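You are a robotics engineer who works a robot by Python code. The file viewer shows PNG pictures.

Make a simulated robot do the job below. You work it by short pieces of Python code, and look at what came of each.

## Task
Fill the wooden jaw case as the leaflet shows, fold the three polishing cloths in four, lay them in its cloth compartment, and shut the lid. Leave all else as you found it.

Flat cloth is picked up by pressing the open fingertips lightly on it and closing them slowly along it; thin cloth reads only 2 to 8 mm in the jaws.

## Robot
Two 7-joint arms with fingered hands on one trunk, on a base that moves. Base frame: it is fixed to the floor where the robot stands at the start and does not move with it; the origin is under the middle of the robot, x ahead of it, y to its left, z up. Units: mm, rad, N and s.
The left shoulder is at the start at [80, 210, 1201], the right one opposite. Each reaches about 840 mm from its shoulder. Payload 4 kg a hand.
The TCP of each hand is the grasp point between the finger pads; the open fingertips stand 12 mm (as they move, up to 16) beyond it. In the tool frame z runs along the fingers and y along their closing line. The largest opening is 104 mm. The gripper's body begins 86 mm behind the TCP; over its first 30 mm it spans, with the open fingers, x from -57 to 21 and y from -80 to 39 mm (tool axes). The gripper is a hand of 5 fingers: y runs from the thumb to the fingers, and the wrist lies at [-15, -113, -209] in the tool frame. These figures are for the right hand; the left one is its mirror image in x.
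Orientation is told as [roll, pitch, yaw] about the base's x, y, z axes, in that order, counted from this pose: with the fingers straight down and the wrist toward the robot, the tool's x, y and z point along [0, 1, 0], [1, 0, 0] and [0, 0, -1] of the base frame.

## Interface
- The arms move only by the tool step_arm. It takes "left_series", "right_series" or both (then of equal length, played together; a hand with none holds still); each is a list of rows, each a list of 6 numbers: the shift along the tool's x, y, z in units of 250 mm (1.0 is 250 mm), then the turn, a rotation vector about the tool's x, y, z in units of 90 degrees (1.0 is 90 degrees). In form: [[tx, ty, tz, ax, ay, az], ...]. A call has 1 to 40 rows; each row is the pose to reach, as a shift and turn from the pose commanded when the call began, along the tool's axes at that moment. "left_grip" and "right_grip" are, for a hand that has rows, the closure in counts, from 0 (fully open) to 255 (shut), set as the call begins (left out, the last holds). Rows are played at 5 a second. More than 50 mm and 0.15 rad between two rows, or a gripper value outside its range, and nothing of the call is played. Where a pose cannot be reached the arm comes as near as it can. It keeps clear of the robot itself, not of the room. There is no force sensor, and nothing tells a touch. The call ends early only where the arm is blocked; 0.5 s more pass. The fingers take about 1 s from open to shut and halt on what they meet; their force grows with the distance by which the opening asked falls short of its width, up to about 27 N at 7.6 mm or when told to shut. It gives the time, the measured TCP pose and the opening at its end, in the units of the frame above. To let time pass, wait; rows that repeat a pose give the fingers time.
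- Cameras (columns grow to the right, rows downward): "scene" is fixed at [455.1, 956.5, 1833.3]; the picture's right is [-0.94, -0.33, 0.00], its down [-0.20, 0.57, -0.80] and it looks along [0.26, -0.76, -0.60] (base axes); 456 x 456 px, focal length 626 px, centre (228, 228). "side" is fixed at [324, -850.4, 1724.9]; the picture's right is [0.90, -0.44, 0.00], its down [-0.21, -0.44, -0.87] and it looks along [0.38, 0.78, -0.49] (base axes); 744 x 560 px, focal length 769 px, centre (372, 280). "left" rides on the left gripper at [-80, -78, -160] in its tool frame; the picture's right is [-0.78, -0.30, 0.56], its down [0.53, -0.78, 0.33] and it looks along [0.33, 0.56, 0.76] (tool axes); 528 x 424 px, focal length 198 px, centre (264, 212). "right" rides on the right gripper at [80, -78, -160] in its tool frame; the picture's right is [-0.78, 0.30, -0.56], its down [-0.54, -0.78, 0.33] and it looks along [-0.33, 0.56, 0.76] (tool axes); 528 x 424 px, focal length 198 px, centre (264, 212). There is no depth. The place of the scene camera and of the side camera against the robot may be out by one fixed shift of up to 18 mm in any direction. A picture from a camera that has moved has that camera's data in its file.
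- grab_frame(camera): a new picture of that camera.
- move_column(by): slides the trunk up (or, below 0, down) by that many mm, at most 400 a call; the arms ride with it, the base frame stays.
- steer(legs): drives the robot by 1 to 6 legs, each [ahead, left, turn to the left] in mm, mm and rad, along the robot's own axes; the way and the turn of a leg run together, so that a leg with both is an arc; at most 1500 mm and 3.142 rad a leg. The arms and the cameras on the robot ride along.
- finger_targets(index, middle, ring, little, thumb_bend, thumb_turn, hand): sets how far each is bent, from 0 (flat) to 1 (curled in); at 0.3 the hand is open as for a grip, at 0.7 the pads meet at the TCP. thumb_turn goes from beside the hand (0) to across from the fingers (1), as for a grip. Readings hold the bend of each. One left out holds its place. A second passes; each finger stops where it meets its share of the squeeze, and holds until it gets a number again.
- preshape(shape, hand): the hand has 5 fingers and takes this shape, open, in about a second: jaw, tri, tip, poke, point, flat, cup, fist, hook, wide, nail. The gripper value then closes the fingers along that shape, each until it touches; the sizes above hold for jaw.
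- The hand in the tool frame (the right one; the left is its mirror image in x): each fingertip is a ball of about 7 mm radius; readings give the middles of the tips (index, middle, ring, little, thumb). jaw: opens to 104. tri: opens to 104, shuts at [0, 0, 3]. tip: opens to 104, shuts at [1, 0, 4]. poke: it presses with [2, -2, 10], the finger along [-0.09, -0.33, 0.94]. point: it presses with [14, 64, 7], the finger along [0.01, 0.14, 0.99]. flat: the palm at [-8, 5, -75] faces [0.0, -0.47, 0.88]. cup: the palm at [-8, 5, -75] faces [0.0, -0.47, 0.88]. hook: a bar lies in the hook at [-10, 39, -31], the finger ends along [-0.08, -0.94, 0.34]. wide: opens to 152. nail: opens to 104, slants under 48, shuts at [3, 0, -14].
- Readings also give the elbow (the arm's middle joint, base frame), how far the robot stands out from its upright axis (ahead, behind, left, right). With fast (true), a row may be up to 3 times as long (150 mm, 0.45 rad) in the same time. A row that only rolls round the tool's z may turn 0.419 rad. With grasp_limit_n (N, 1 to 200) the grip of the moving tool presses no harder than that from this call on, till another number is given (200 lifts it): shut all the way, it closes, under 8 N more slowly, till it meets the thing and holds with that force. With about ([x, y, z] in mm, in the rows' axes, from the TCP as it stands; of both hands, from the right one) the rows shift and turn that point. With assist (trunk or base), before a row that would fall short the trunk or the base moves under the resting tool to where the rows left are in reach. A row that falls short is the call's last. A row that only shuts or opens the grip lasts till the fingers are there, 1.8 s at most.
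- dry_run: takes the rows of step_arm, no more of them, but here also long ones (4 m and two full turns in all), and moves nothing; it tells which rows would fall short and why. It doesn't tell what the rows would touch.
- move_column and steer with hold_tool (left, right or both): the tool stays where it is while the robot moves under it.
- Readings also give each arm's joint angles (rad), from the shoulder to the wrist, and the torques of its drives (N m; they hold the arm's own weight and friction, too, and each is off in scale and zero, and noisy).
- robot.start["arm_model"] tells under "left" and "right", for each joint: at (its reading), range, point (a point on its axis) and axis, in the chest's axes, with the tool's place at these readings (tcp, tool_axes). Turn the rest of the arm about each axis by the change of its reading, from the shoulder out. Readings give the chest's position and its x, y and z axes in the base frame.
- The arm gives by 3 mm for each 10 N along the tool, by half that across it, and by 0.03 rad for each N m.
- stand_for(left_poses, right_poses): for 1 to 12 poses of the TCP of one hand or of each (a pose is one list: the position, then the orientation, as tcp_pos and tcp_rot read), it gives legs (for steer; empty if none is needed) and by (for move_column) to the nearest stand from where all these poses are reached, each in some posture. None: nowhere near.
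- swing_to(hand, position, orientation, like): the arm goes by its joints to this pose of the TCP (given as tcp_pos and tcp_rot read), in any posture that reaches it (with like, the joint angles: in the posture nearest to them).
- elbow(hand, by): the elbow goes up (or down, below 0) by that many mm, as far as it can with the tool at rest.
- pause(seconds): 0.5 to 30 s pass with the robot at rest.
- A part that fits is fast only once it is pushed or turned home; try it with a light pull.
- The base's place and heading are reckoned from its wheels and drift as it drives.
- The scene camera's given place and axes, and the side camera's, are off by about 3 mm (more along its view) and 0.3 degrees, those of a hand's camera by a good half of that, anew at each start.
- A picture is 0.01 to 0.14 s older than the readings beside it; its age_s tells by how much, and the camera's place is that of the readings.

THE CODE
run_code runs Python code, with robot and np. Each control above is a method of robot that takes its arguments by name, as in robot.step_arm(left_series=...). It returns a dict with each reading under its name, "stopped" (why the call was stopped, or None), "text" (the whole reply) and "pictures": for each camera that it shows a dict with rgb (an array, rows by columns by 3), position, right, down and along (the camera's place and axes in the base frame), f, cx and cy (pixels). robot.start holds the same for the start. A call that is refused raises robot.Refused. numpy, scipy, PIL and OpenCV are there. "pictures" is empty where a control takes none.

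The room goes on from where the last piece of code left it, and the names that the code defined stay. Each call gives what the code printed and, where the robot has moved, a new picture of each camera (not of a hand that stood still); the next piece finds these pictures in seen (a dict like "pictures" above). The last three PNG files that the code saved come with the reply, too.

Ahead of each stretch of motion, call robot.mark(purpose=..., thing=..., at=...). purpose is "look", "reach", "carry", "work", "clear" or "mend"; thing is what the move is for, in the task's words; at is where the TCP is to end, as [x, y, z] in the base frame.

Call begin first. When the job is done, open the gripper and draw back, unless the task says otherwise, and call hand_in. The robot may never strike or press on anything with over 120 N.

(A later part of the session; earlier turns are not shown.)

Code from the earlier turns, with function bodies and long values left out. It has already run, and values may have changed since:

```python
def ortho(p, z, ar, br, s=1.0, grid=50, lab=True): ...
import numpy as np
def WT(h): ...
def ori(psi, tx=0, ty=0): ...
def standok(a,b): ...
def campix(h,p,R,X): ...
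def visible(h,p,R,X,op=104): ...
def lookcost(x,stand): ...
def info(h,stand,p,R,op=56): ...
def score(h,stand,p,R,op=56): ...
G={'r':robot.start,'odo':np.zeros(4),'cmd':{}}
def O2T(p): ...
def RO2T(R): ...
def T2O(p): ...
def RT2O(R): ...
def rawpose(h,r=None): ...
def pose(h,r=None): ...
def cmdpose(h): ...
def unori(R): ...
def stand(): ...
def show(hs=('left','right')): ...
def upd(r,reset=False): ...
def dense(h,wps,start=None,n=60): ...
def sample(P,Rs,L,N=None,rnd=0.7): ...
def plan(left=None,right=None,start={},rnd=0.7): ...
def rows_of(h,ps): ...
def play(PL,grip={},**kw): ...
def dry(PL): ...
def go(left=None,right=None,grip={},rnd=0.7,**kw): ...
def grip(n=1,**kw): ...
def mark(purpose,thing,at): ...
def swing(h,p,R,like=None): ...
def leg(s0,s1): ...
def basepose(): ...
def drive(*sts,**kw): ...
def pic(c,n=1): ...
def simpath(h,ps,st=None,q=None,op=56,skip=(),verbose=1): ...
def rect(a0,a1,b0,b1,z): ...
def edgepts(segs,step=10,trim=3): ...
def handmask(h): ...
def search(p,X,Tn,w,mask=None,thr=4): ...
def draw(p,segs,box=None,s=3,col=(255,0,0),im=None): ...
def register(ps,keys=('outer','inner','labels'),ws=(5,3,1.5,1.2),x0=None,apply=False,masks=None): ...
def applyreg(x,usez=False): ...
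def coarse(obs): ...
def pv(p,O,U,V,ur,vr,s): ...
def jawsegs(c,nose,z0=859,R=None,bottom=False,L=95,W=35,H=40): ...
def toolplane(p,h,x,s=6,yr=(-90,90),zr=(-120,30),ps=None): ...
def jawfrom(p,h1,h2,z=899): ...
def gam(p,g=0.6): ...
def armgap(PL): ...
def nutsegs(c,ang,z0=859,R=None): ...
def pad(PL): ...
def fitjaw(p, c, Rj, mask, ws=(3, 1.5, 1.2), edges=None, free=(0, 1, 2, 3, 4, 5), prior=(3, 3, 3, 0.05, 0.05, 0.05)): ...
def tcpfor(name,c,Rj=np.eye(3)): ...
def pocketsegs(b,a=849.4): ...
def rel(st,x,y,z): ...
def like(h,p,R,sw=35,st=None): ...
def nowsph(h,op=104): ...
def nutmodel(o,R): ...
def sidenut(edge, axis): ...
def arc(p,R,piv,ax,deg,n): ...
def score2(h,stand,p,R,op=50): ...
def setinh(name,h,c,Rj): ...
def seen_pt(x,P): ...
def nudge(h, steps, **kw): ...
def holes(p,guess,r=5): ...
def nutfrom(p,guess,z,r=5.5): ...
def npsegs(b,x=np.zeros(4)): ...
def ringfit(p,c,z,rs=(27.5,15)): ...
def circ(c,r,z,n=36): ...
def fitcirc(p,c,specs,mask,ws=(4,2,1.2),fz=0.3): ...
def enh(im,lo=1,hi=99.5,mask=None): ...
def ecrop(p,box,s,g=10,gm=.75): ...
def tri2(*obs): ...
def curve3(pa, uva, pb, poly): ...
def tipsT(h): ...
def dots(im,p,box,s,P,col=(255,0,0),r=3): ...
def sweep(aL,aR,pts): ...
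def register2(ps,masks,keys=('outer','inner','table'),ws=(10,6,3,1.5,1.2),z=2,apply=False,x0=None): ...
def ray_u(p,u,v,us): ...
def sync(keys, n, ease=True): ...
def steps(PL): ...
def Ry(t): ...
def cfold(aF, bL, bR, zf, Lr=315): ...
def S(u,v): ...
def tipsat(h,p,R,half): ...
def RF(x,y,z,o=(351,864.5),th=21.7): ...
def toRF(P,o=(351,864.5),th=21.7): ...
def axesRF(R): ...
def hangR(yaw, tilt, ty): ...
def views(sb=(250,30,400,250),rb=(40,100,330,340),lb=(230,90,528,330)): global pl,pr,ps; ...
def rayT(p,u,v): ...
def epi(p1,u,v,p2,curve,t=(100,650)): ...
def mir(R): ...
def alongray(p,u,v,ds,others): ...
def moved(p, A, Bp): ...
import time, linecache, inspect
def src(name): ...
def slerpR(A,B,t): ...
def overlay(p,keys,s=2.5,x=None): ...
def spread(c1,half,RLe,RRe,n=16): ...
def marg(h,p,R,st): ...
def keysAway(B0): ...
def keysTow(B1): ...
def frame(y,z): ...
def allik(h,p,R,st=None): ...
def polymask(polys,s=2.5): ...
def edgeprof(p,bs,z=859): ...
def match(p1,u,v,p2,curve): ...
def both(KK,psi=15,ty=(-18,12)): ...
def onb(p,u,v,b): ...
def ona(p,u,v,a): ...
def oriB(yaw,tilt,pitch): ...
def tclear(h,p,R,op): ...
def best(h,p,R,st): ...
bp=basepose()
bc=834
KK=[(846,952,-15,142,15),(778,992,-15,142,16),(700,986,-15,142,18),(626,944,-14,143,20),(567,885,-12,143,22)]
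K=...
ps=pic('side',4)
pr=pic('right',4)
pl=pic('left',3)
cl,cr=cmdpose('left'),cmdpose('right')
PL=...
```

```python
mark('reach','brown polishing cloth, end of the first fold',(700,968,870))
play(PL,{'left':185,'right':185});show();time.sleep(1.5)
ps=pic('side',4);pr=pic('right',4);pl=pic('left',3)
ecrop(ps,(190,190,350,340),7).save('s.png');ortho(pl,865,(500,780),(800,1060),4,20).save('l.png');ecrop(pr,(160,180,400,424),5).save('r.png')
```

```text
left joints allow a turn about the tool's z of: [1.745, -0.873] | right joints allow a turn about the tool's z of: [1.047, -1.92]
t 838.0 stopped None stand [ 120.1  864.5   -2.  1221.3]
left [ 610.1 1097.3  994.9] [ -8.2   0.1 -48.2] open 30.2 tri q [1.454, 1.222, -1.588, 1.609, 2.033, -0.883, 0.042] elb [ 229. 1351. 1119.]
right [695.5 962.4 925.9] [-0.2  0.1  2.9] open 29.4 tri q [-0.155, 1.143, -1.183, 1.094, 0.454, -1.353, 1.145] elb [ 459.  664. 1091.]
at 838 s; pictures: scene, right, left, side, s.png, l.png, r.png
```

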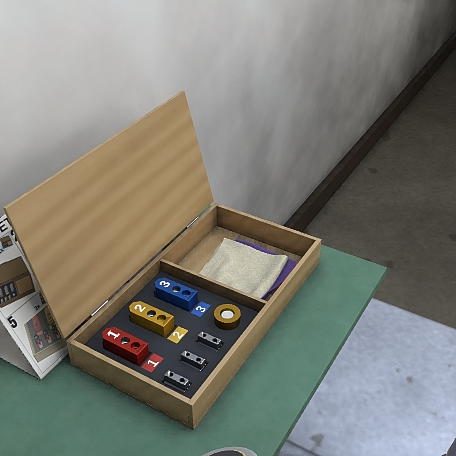

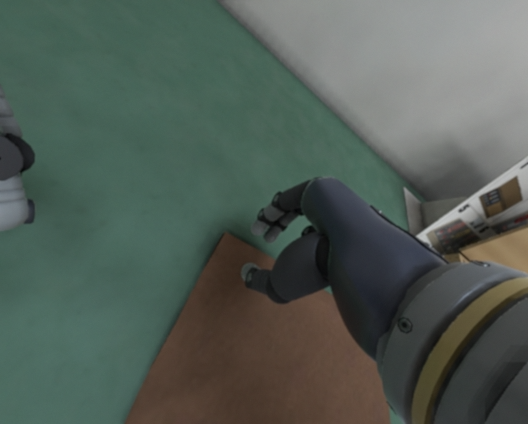

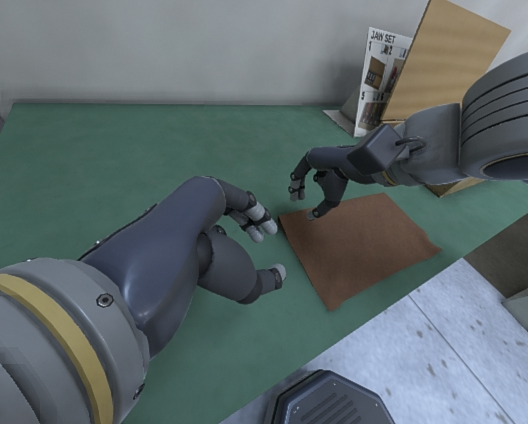

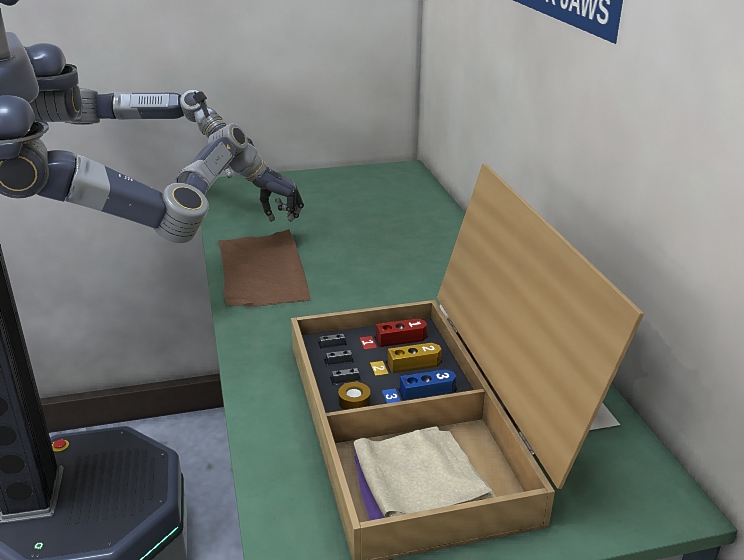

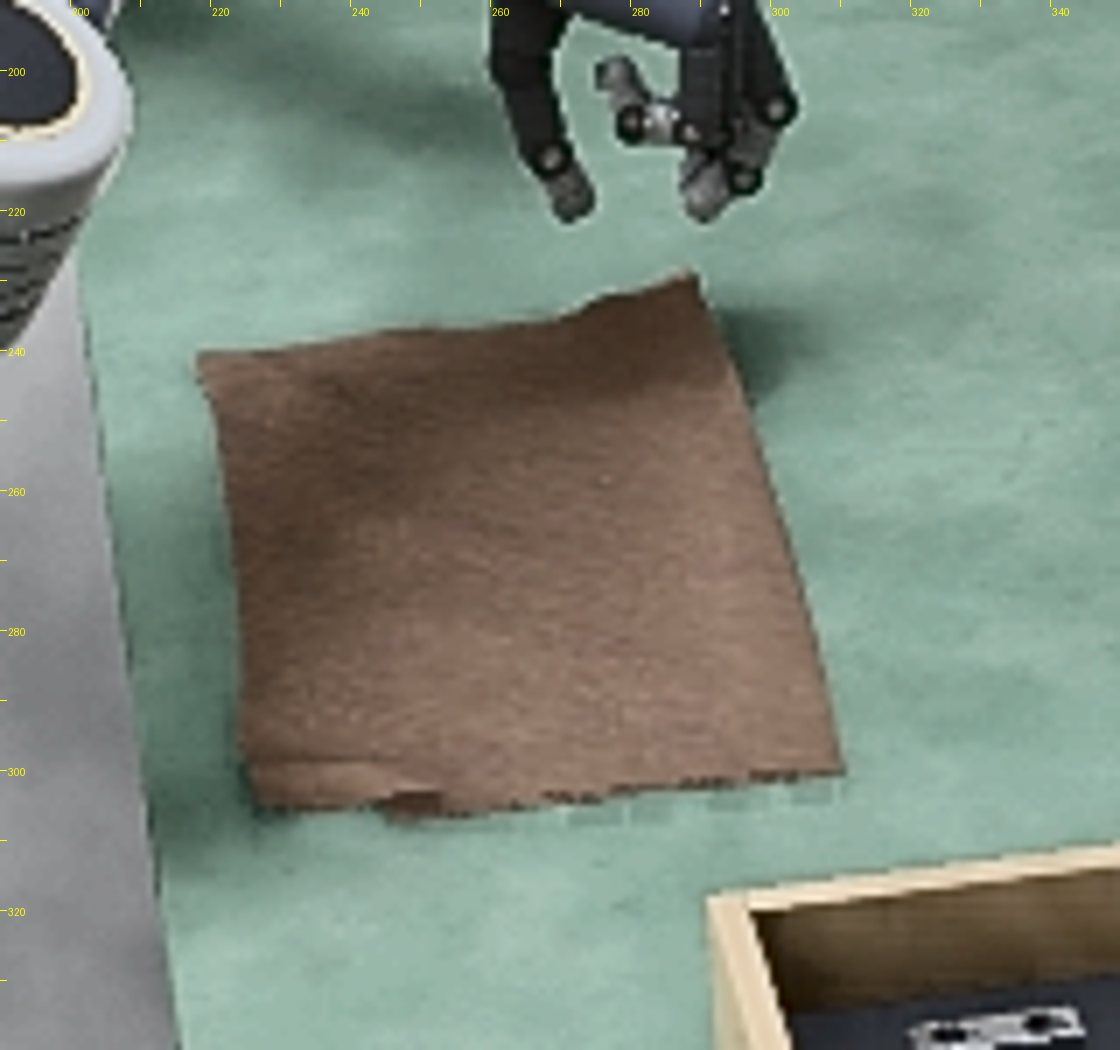

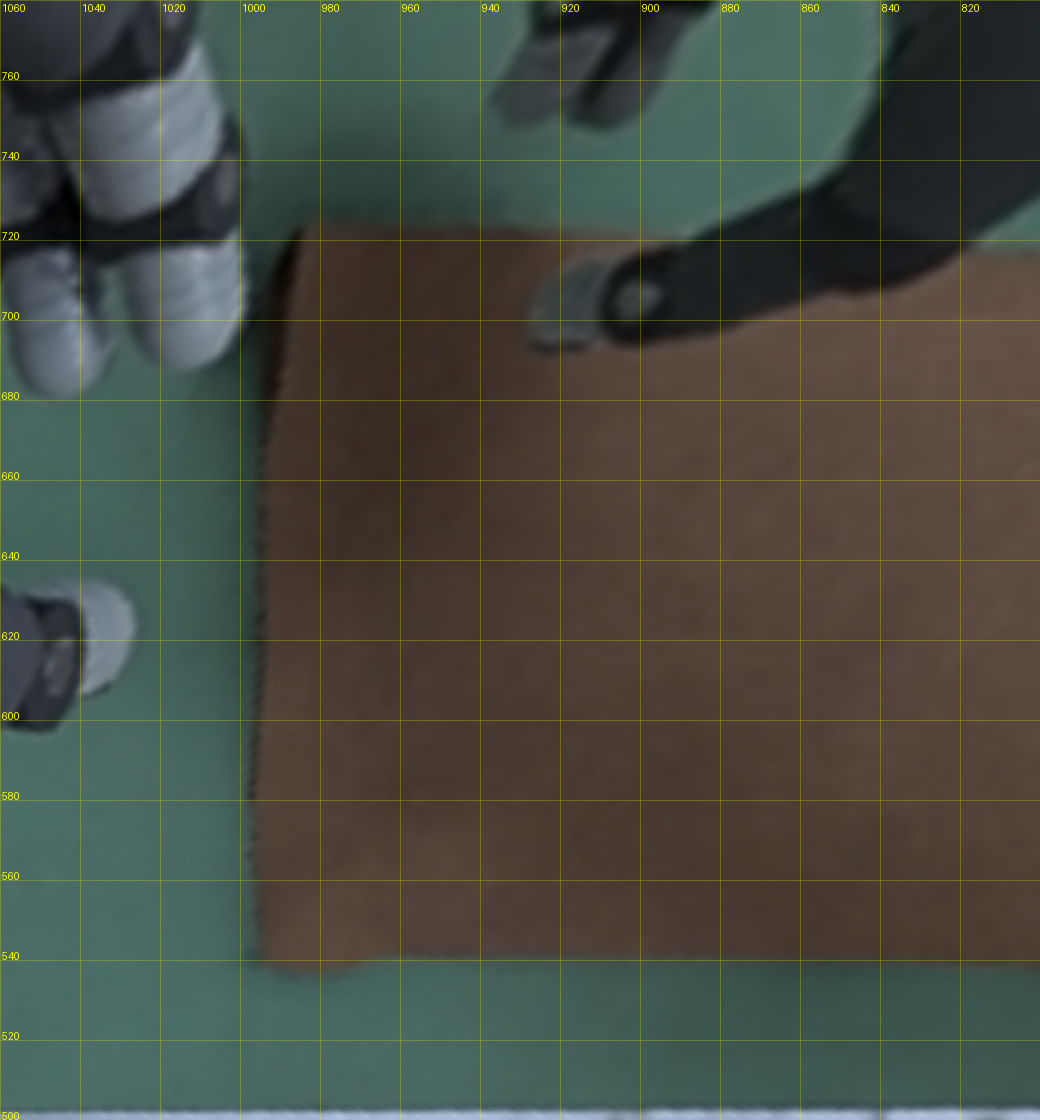

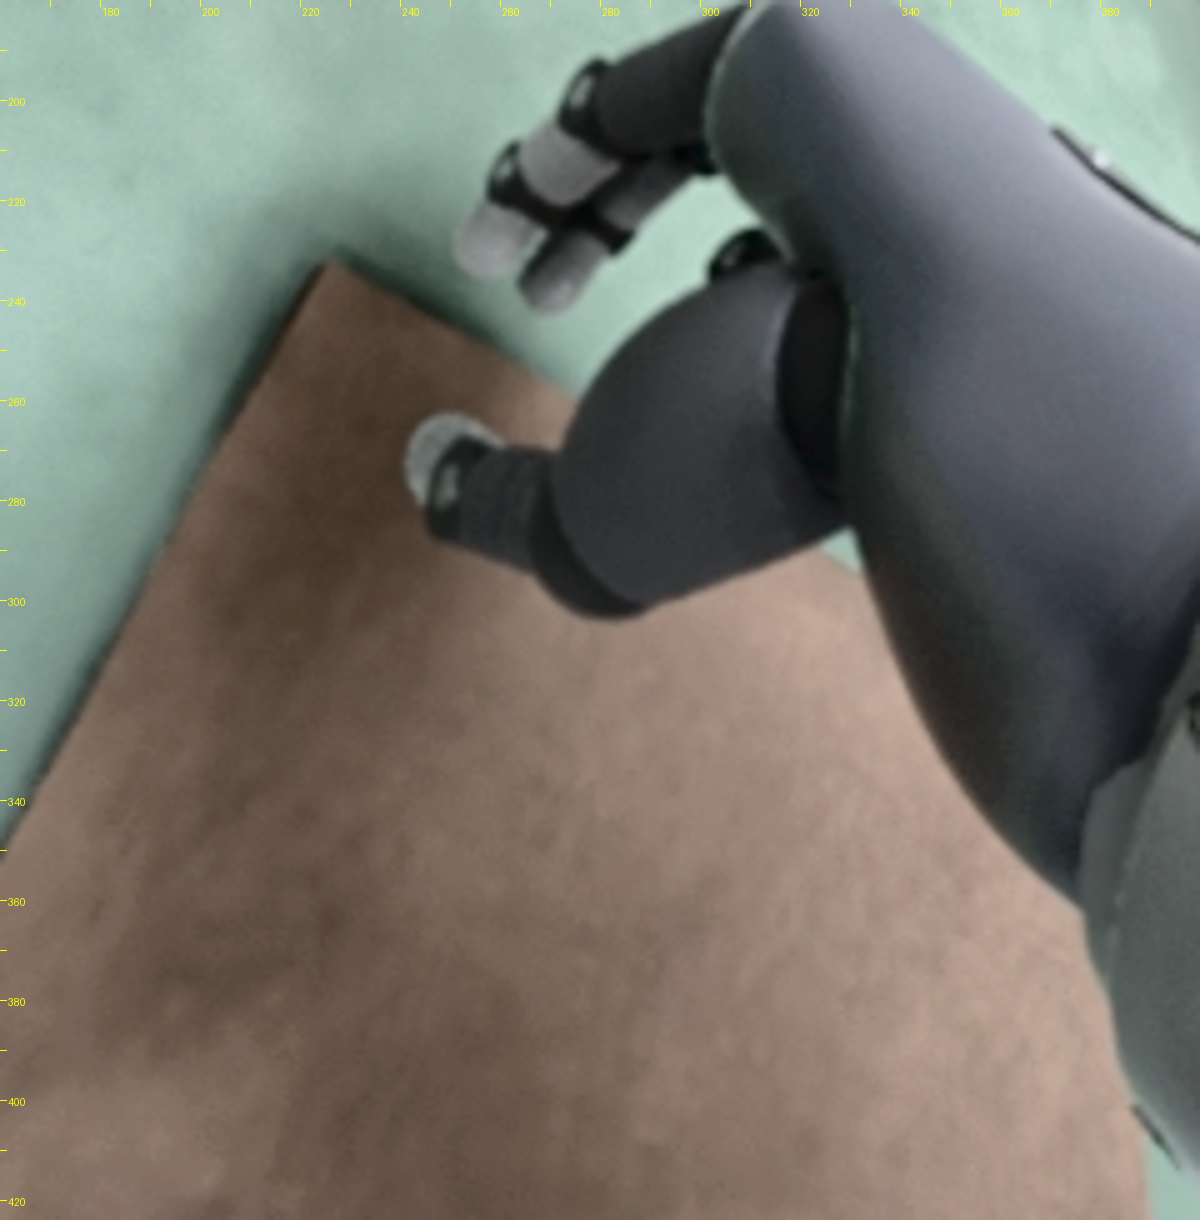

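```python
ecrop(pl,(260,190,350,320),10,10,.6).save('l.png')
print('tip',tri2((pr,225.5,232),(ps,289,228.6)),tri2((pr,225.5,232),(pl,279.3,214.3)))
for u,v in[(240,239),(255,248),(272,258),(325,290)]:
    print(match(pr,u,v,ps,[(289.5,229),(291.5,235),(294,242),(297,252),(300,262),(303,273),(306,285),(310.5,300)]))
print(tipsT('right').round(1))
ortho(pr,863,(620,780),(880,1030),6,10).save('r.png')
```

```text
[714.6 991.1 880.7] miss [1.0, 1.0]
[714.4 991.7 882. ] miss [1.4, 1.4]
tip [714.614 991.068 880.665] [714.379 991.715 882.016]
[array([718., 970., 874.])]
[array([718., 946., 872.])]
[array([718., 919., 872.])]
[array([715., 821., 872.])]
[[717.  970.1 922. ]
 [717.7 954.6 921.3]
 [688.9 934.4 980.5]
 [687.6 923.5 986.1]
 [674.2 962.9 923.1]]
at 838 s; pictures: l.png, r.png
```

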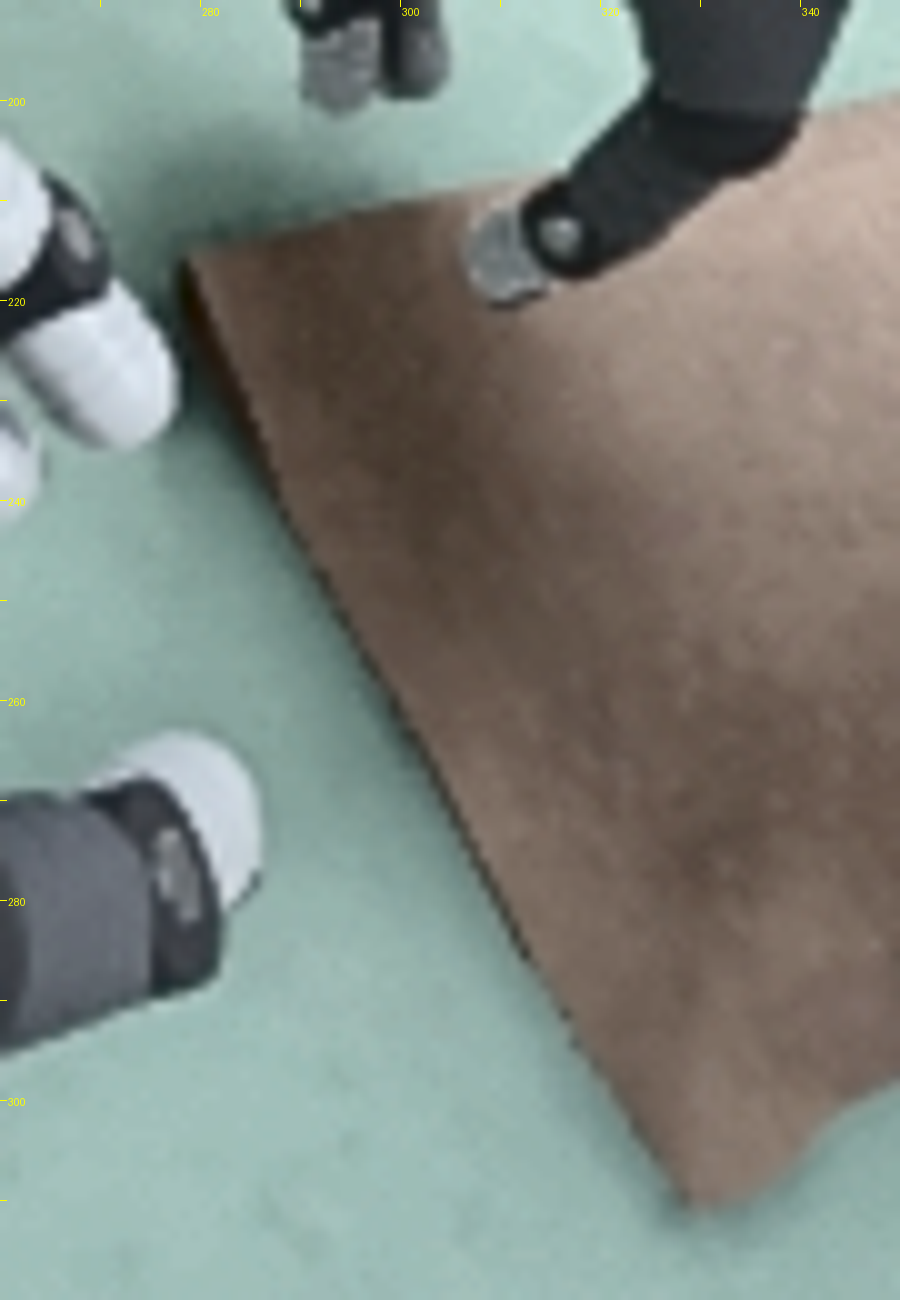

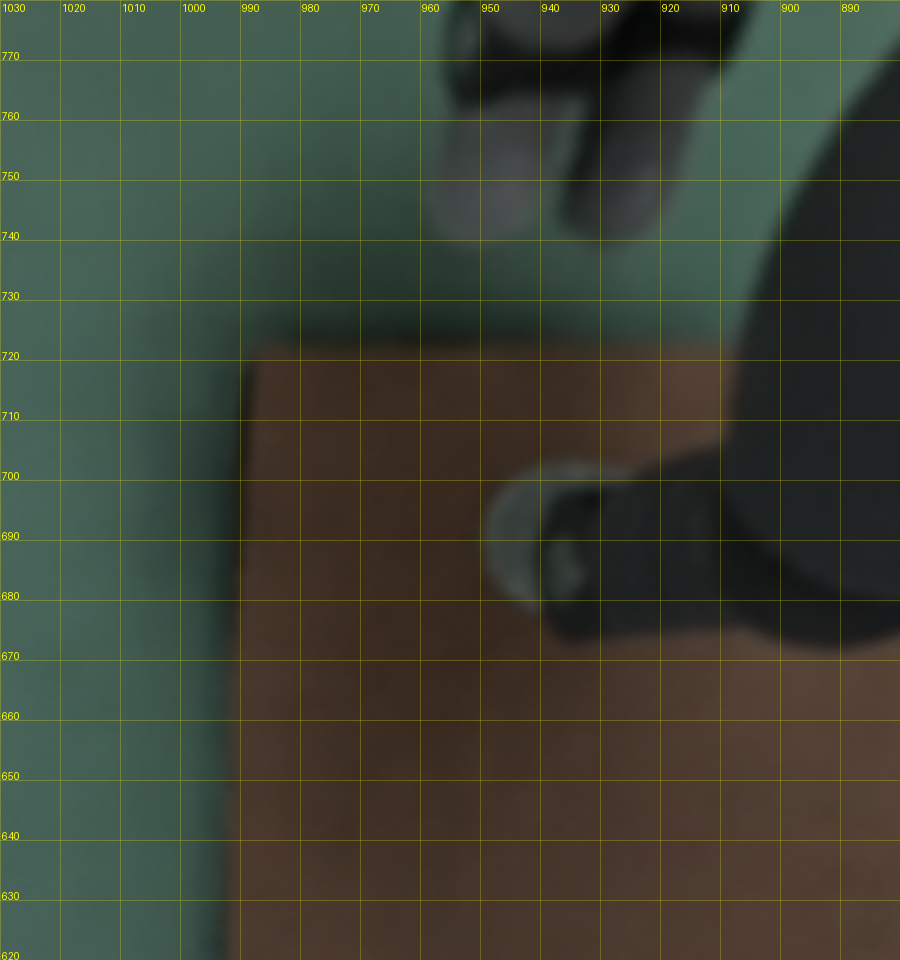

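```python
Rp=ori(0,0,3)
mark('reach','brown polishing cloth, end of the first fold',(700,971,871.5))
PL=plan(right=[((701,971,897),Rp,.25),((700.5,971,871.5),Rp,.15)])
print(len(PL['right']));play(PL,{'right':150});show(['right']);print(tipsT('right').round(1))
pr=pic('right',3);pl=pic('left',3)
ecrop(pl,(255,160,370,320),7,10,.6).save('l.png');ecrop(pr,(180,180,340,340),6).save('r.png')
```

```text
9
right joints allow a turn about the tool's z of: [0.873, -1.745]
t 840.2 stopped None stand [ 118.8  864.7   -2.  1221.5]
right [699.7 970.4 873. ] [0.  0.1 2.9] open 43.0 tri q [-0.204, 1.072, -1.197, 0.974, 0.394, -1.223, 1.168] elb [ 452.  677. 1070.]
[[728.3 978.4 868.8]
 [729.5 962.8 868.8]
 [693.3 942.3 927.6]
 [692.  931.4 933.2]
 [670.8 970.4 869.8]]
at 840 s; pictures: scene, right, side, l.png, r.png
```

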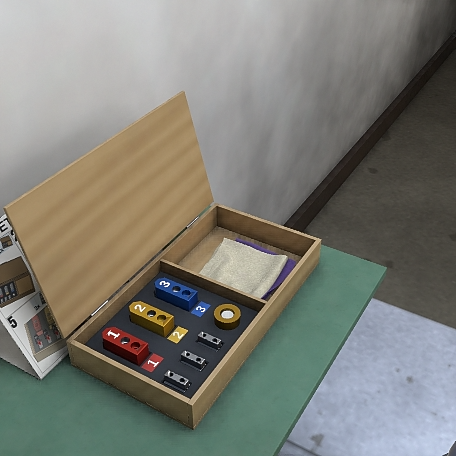

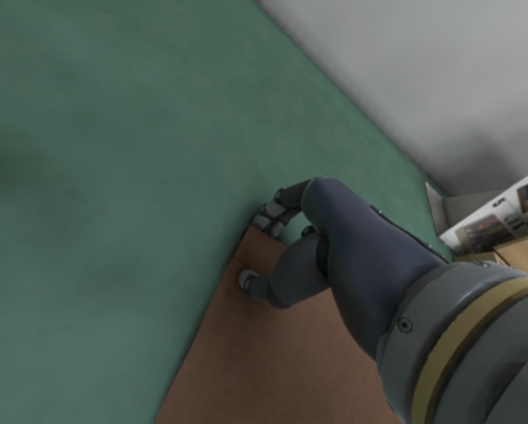

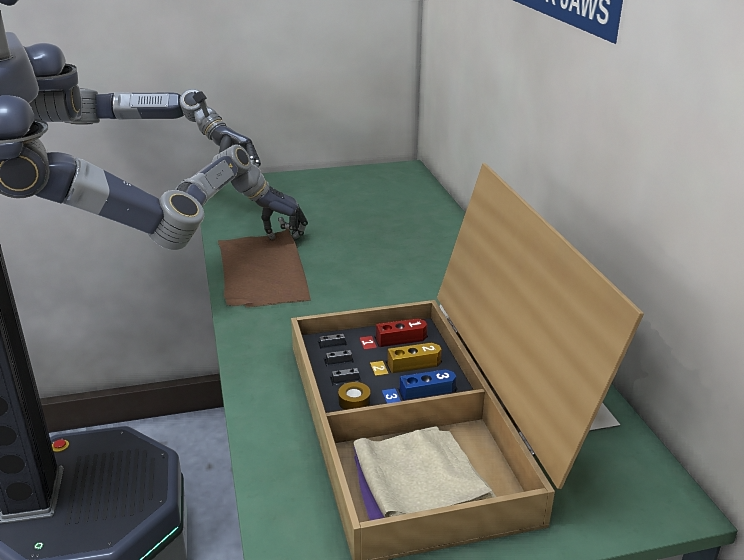

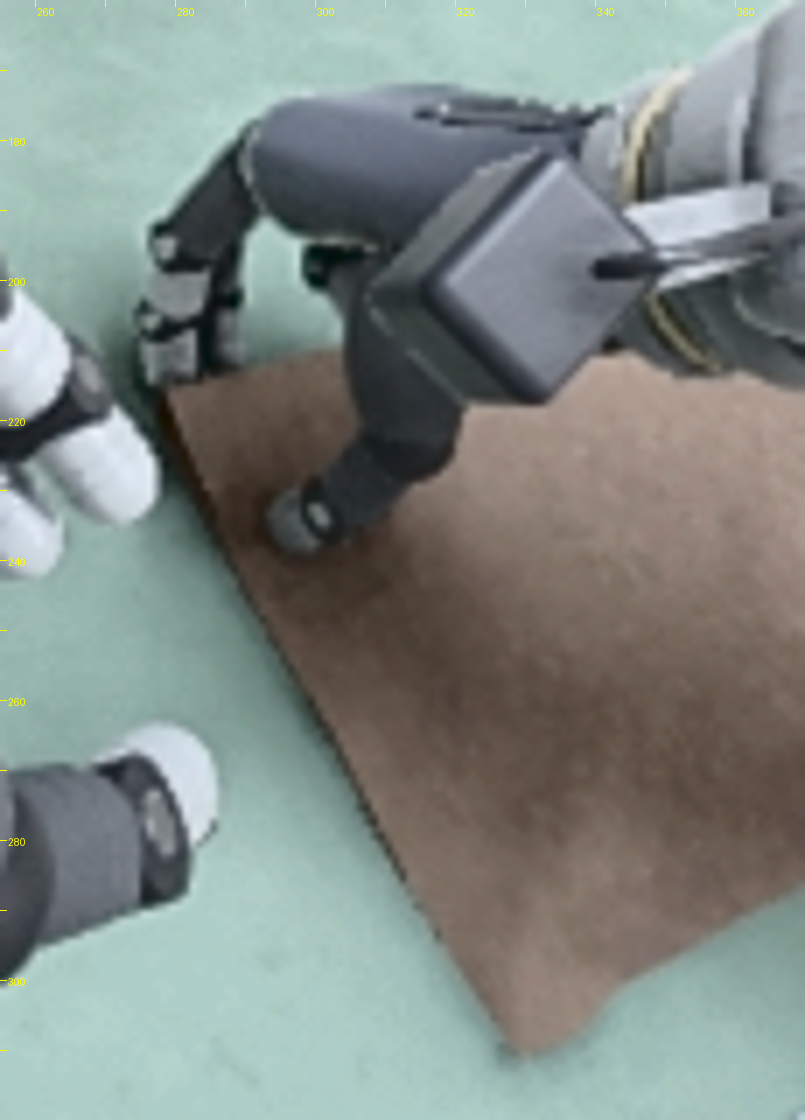

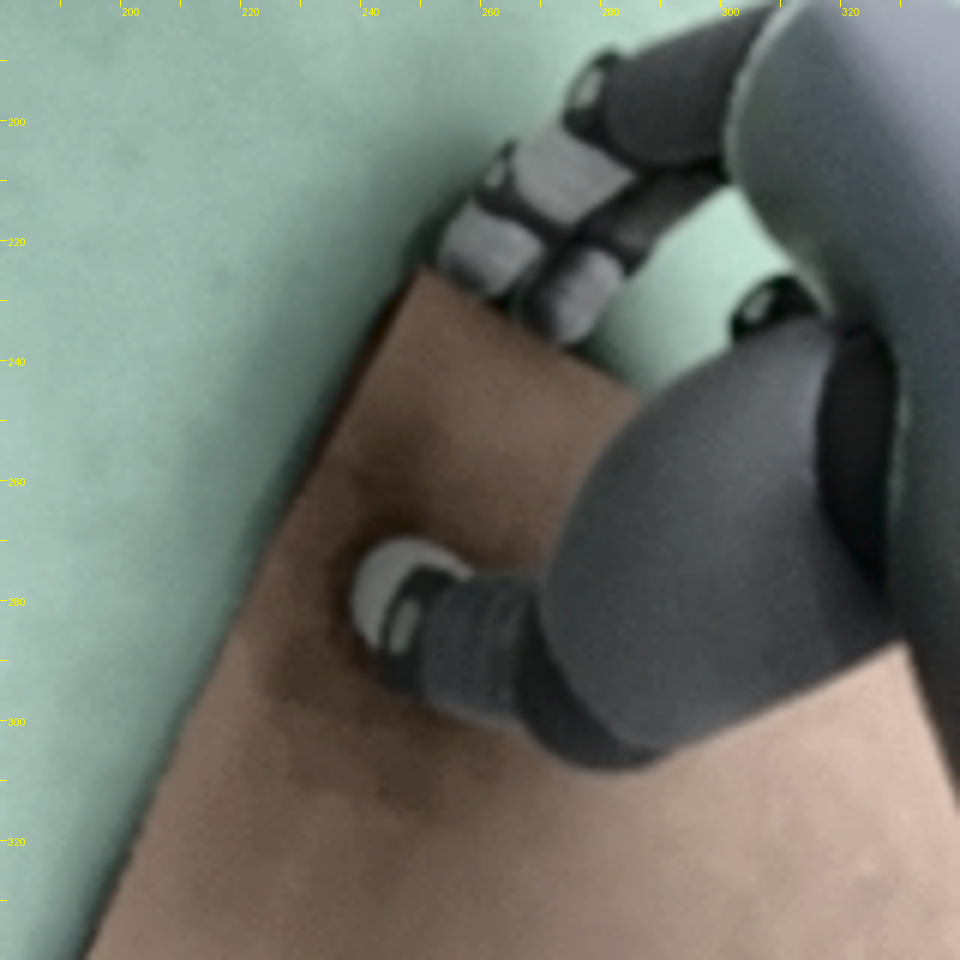

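```python
mark('work','brown polishing cloth, pinch the fold',(700,971,871))
c=cmdpose('right');p=np.array([700.5,971,870.5])
play({'right':[(p,c[1])]*4},{'right':255},grasp_limit_n=7);show(['right'])
grip(right=255,n=2,grasp_limit_n=200);print(tipsT('right').round(1))
pr=pic('right',3);pl=pic('left',3);ps=pic('side',3)
ecrop(pl,(255,160,370,320),7,10,.6).save('l.png');ecrop(pr,(180,180,340,340),6).save('r.png');ecrop(ps,(200,190,340,320),7).save('s.png')
```

```text
right joints allow a turn about the tool's z of: [0.873, -1.745]
t 841.5 stopped None stand [ 118.4  864.8   -2.  1221.5]
right [699.4 970.4 873.3] [0.  0.2 2.9] open 16.4 tri q [-0.204, 1.072, -1.196, 0.974, 0.398, -1.223, 1.164] elb [ 452.  677. 1070.]
right joints allow a turn about the tool's z of: [0.873, -1.745]
t 842.6 stopped None stand [ 118.6  864.9   -2.  1221.5]
right [699.7 970.5 873.5] [-0. -0.  3.] open 0.0 tri q [-0.204, 1.072, -1.197, 0.974, 0.396, -1.222, 1.168] elb [ 452.  677. 1070.]
[[701.6 979.6 870.2]
 [701.  962.2 870. ]
 [693.1 942.2 931.5]
 [691.9 931.2 936.7]
 [686.  970.5 871.2]]
at 843 s; pictures: scene, right, side, l.png, r.png, s.png
```

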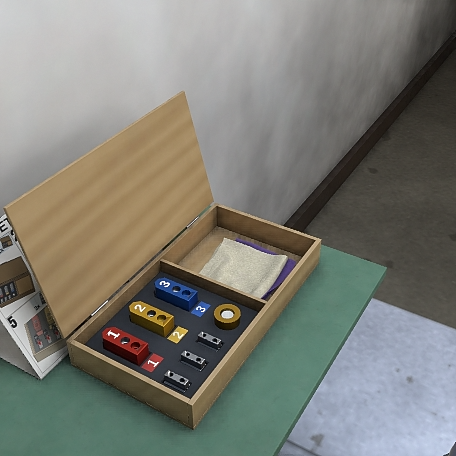

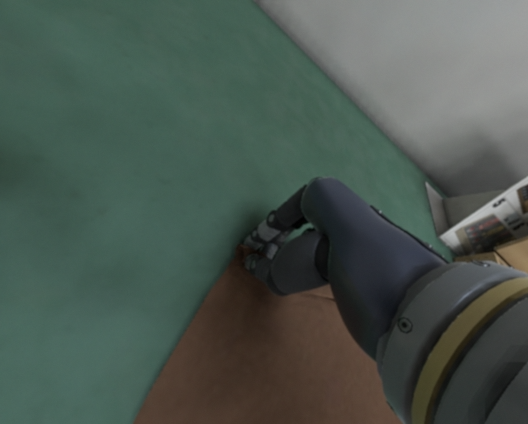

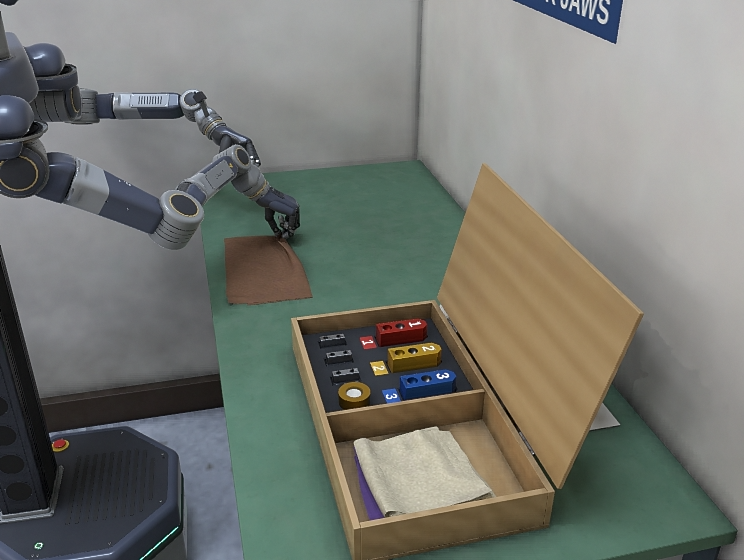

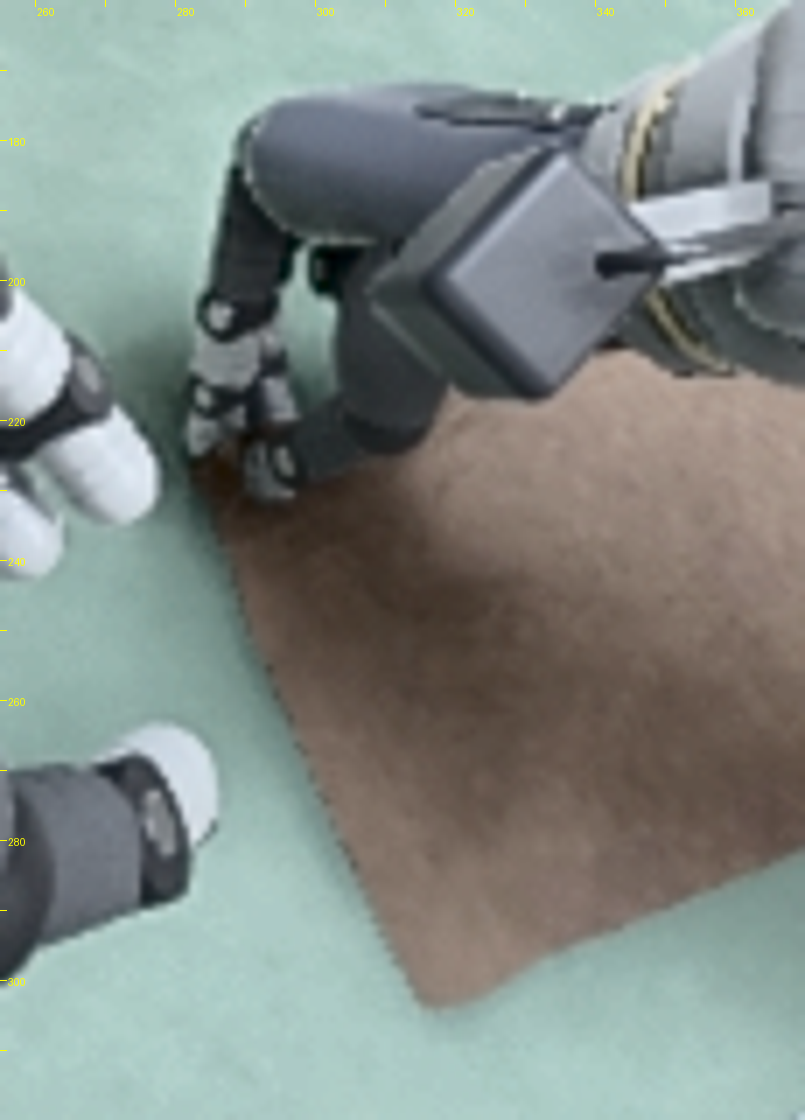

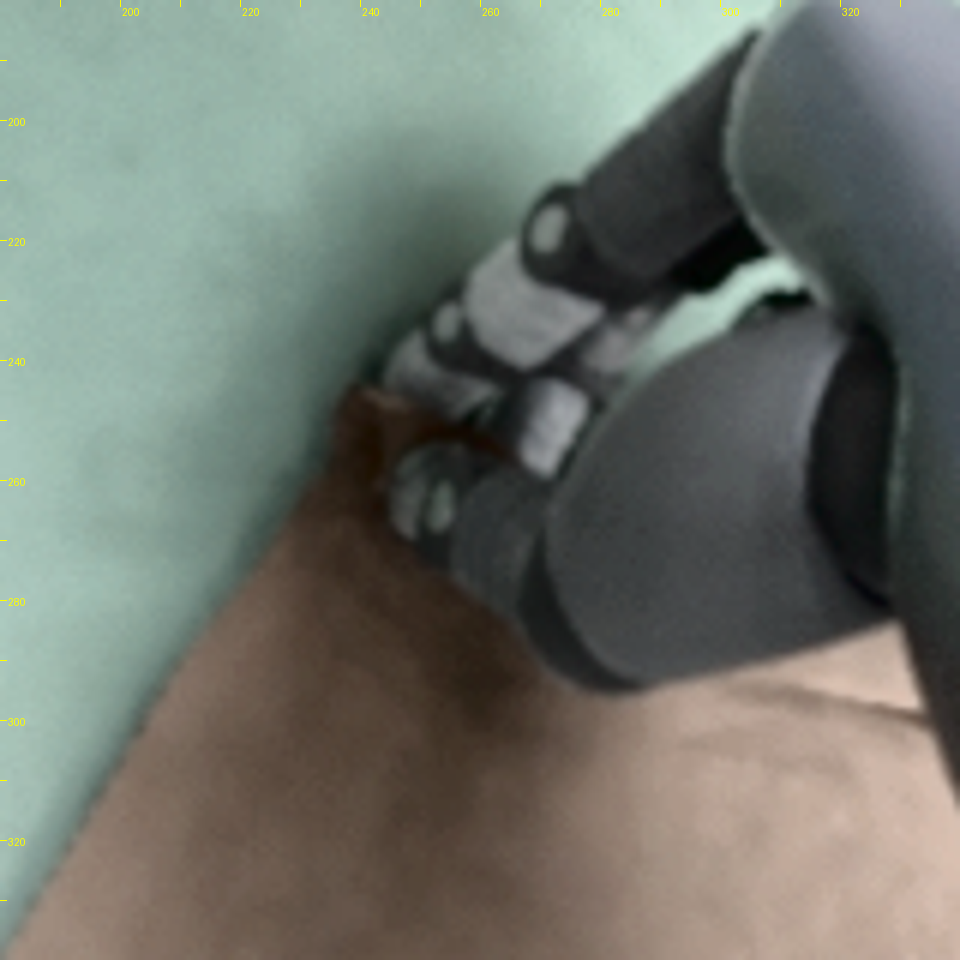

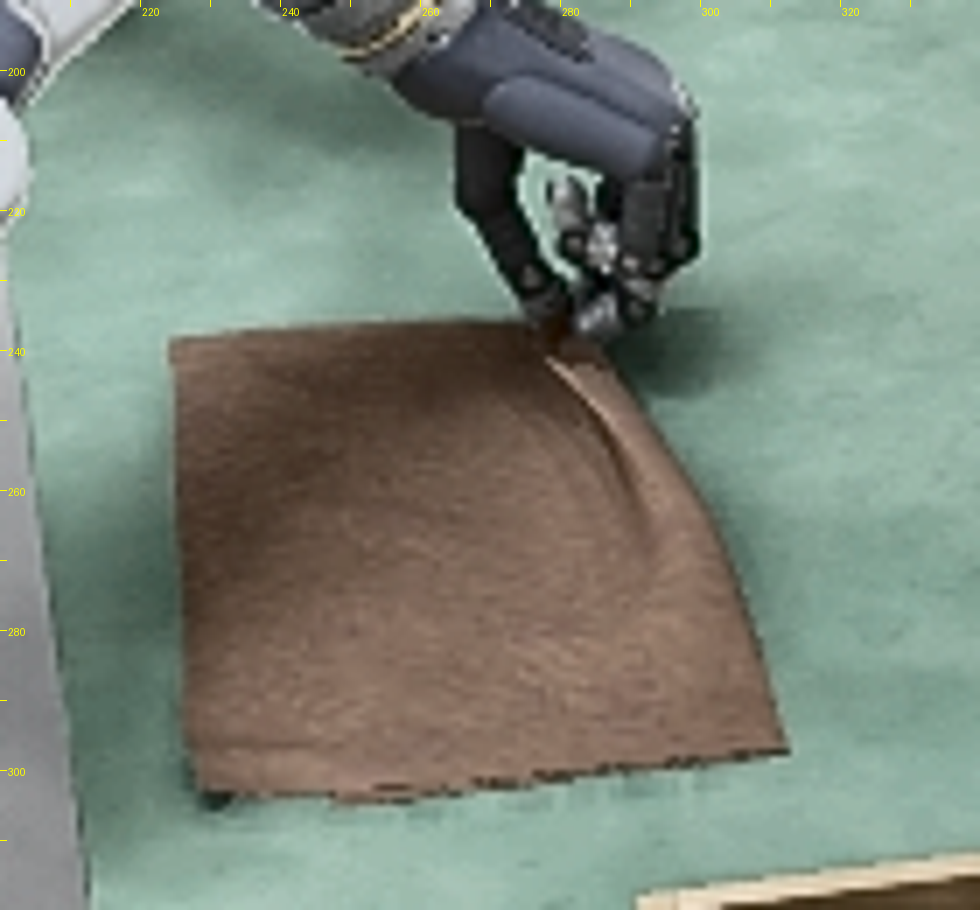

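```python
c=cmdpose('right')
mark('work','brown polishing cloth, lift the end of the fold',(680,968,1070))
pts=[(700.5,971,873),(700.5,971,876),(700,971,882),(699,971,892),(697,971,908),(694,970.5,930),(691,970,955),(688,969.5,980),(685,969,1005),(683,968.5,1028),(681,968,1048),(680,968,1062),(680,968,1070)]
PR=[(np.array(p,float),slerpR(c[1],ori(3,-6,8),i/12)) for i,p in enumerate(pts)]
PL={'right':PR,'left':[cmdpose('left')]*len(PR)}
print(armgap(PL));simpath('right',PR,op=0)
play({'right':PR});show();time.sleep(2.5)
pr=pic('right',3);pl=pic('left',3);ps=pic('side',3)
ecrop(pl,(240,20,500,330),4,10,.6).save('l.png');ecrop(pr,(140,200,400,424),4.5).save('r.png');ecrop(ps,(200,130,340,320),6).save('s.png')
```

```text
[31, 34, 40, 50, 64, 83, 98, 101, 101, 104, 110, 115, 119]
right rows 13 clear (2.5, 'table', 3, 0) margin (0.46, 6, 12) end sw 57 [-0.11  1.3  -1.05  1.33  0.51 -1.55  1.11]
right joints allow a turn about the tool's z of: [1.396, -2.269]
t 845.7 stopped None stand [ 119.2  864.2   -2.  1221.5]
left [ 610.1 1097.3  994.9] [ -8.2   0.1 -48.2] open 30.2 tri q [1.454, 1.222, -1.588, 1.609, 2.033, -0.883, 0.042] elb [ 226. 1353. 1117.]
right [ 677.6  965.7 1069.2] [ 3.2 -5.9  7.4] open 0.0 tri q [-0.103, 1.314, -1.063, 1.342, 0.529, -1.555, 1.122] elb [ 476.  651. 1135.]
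at 847 s; pictures: scene, right, side, l.png, r.png, s.png
```

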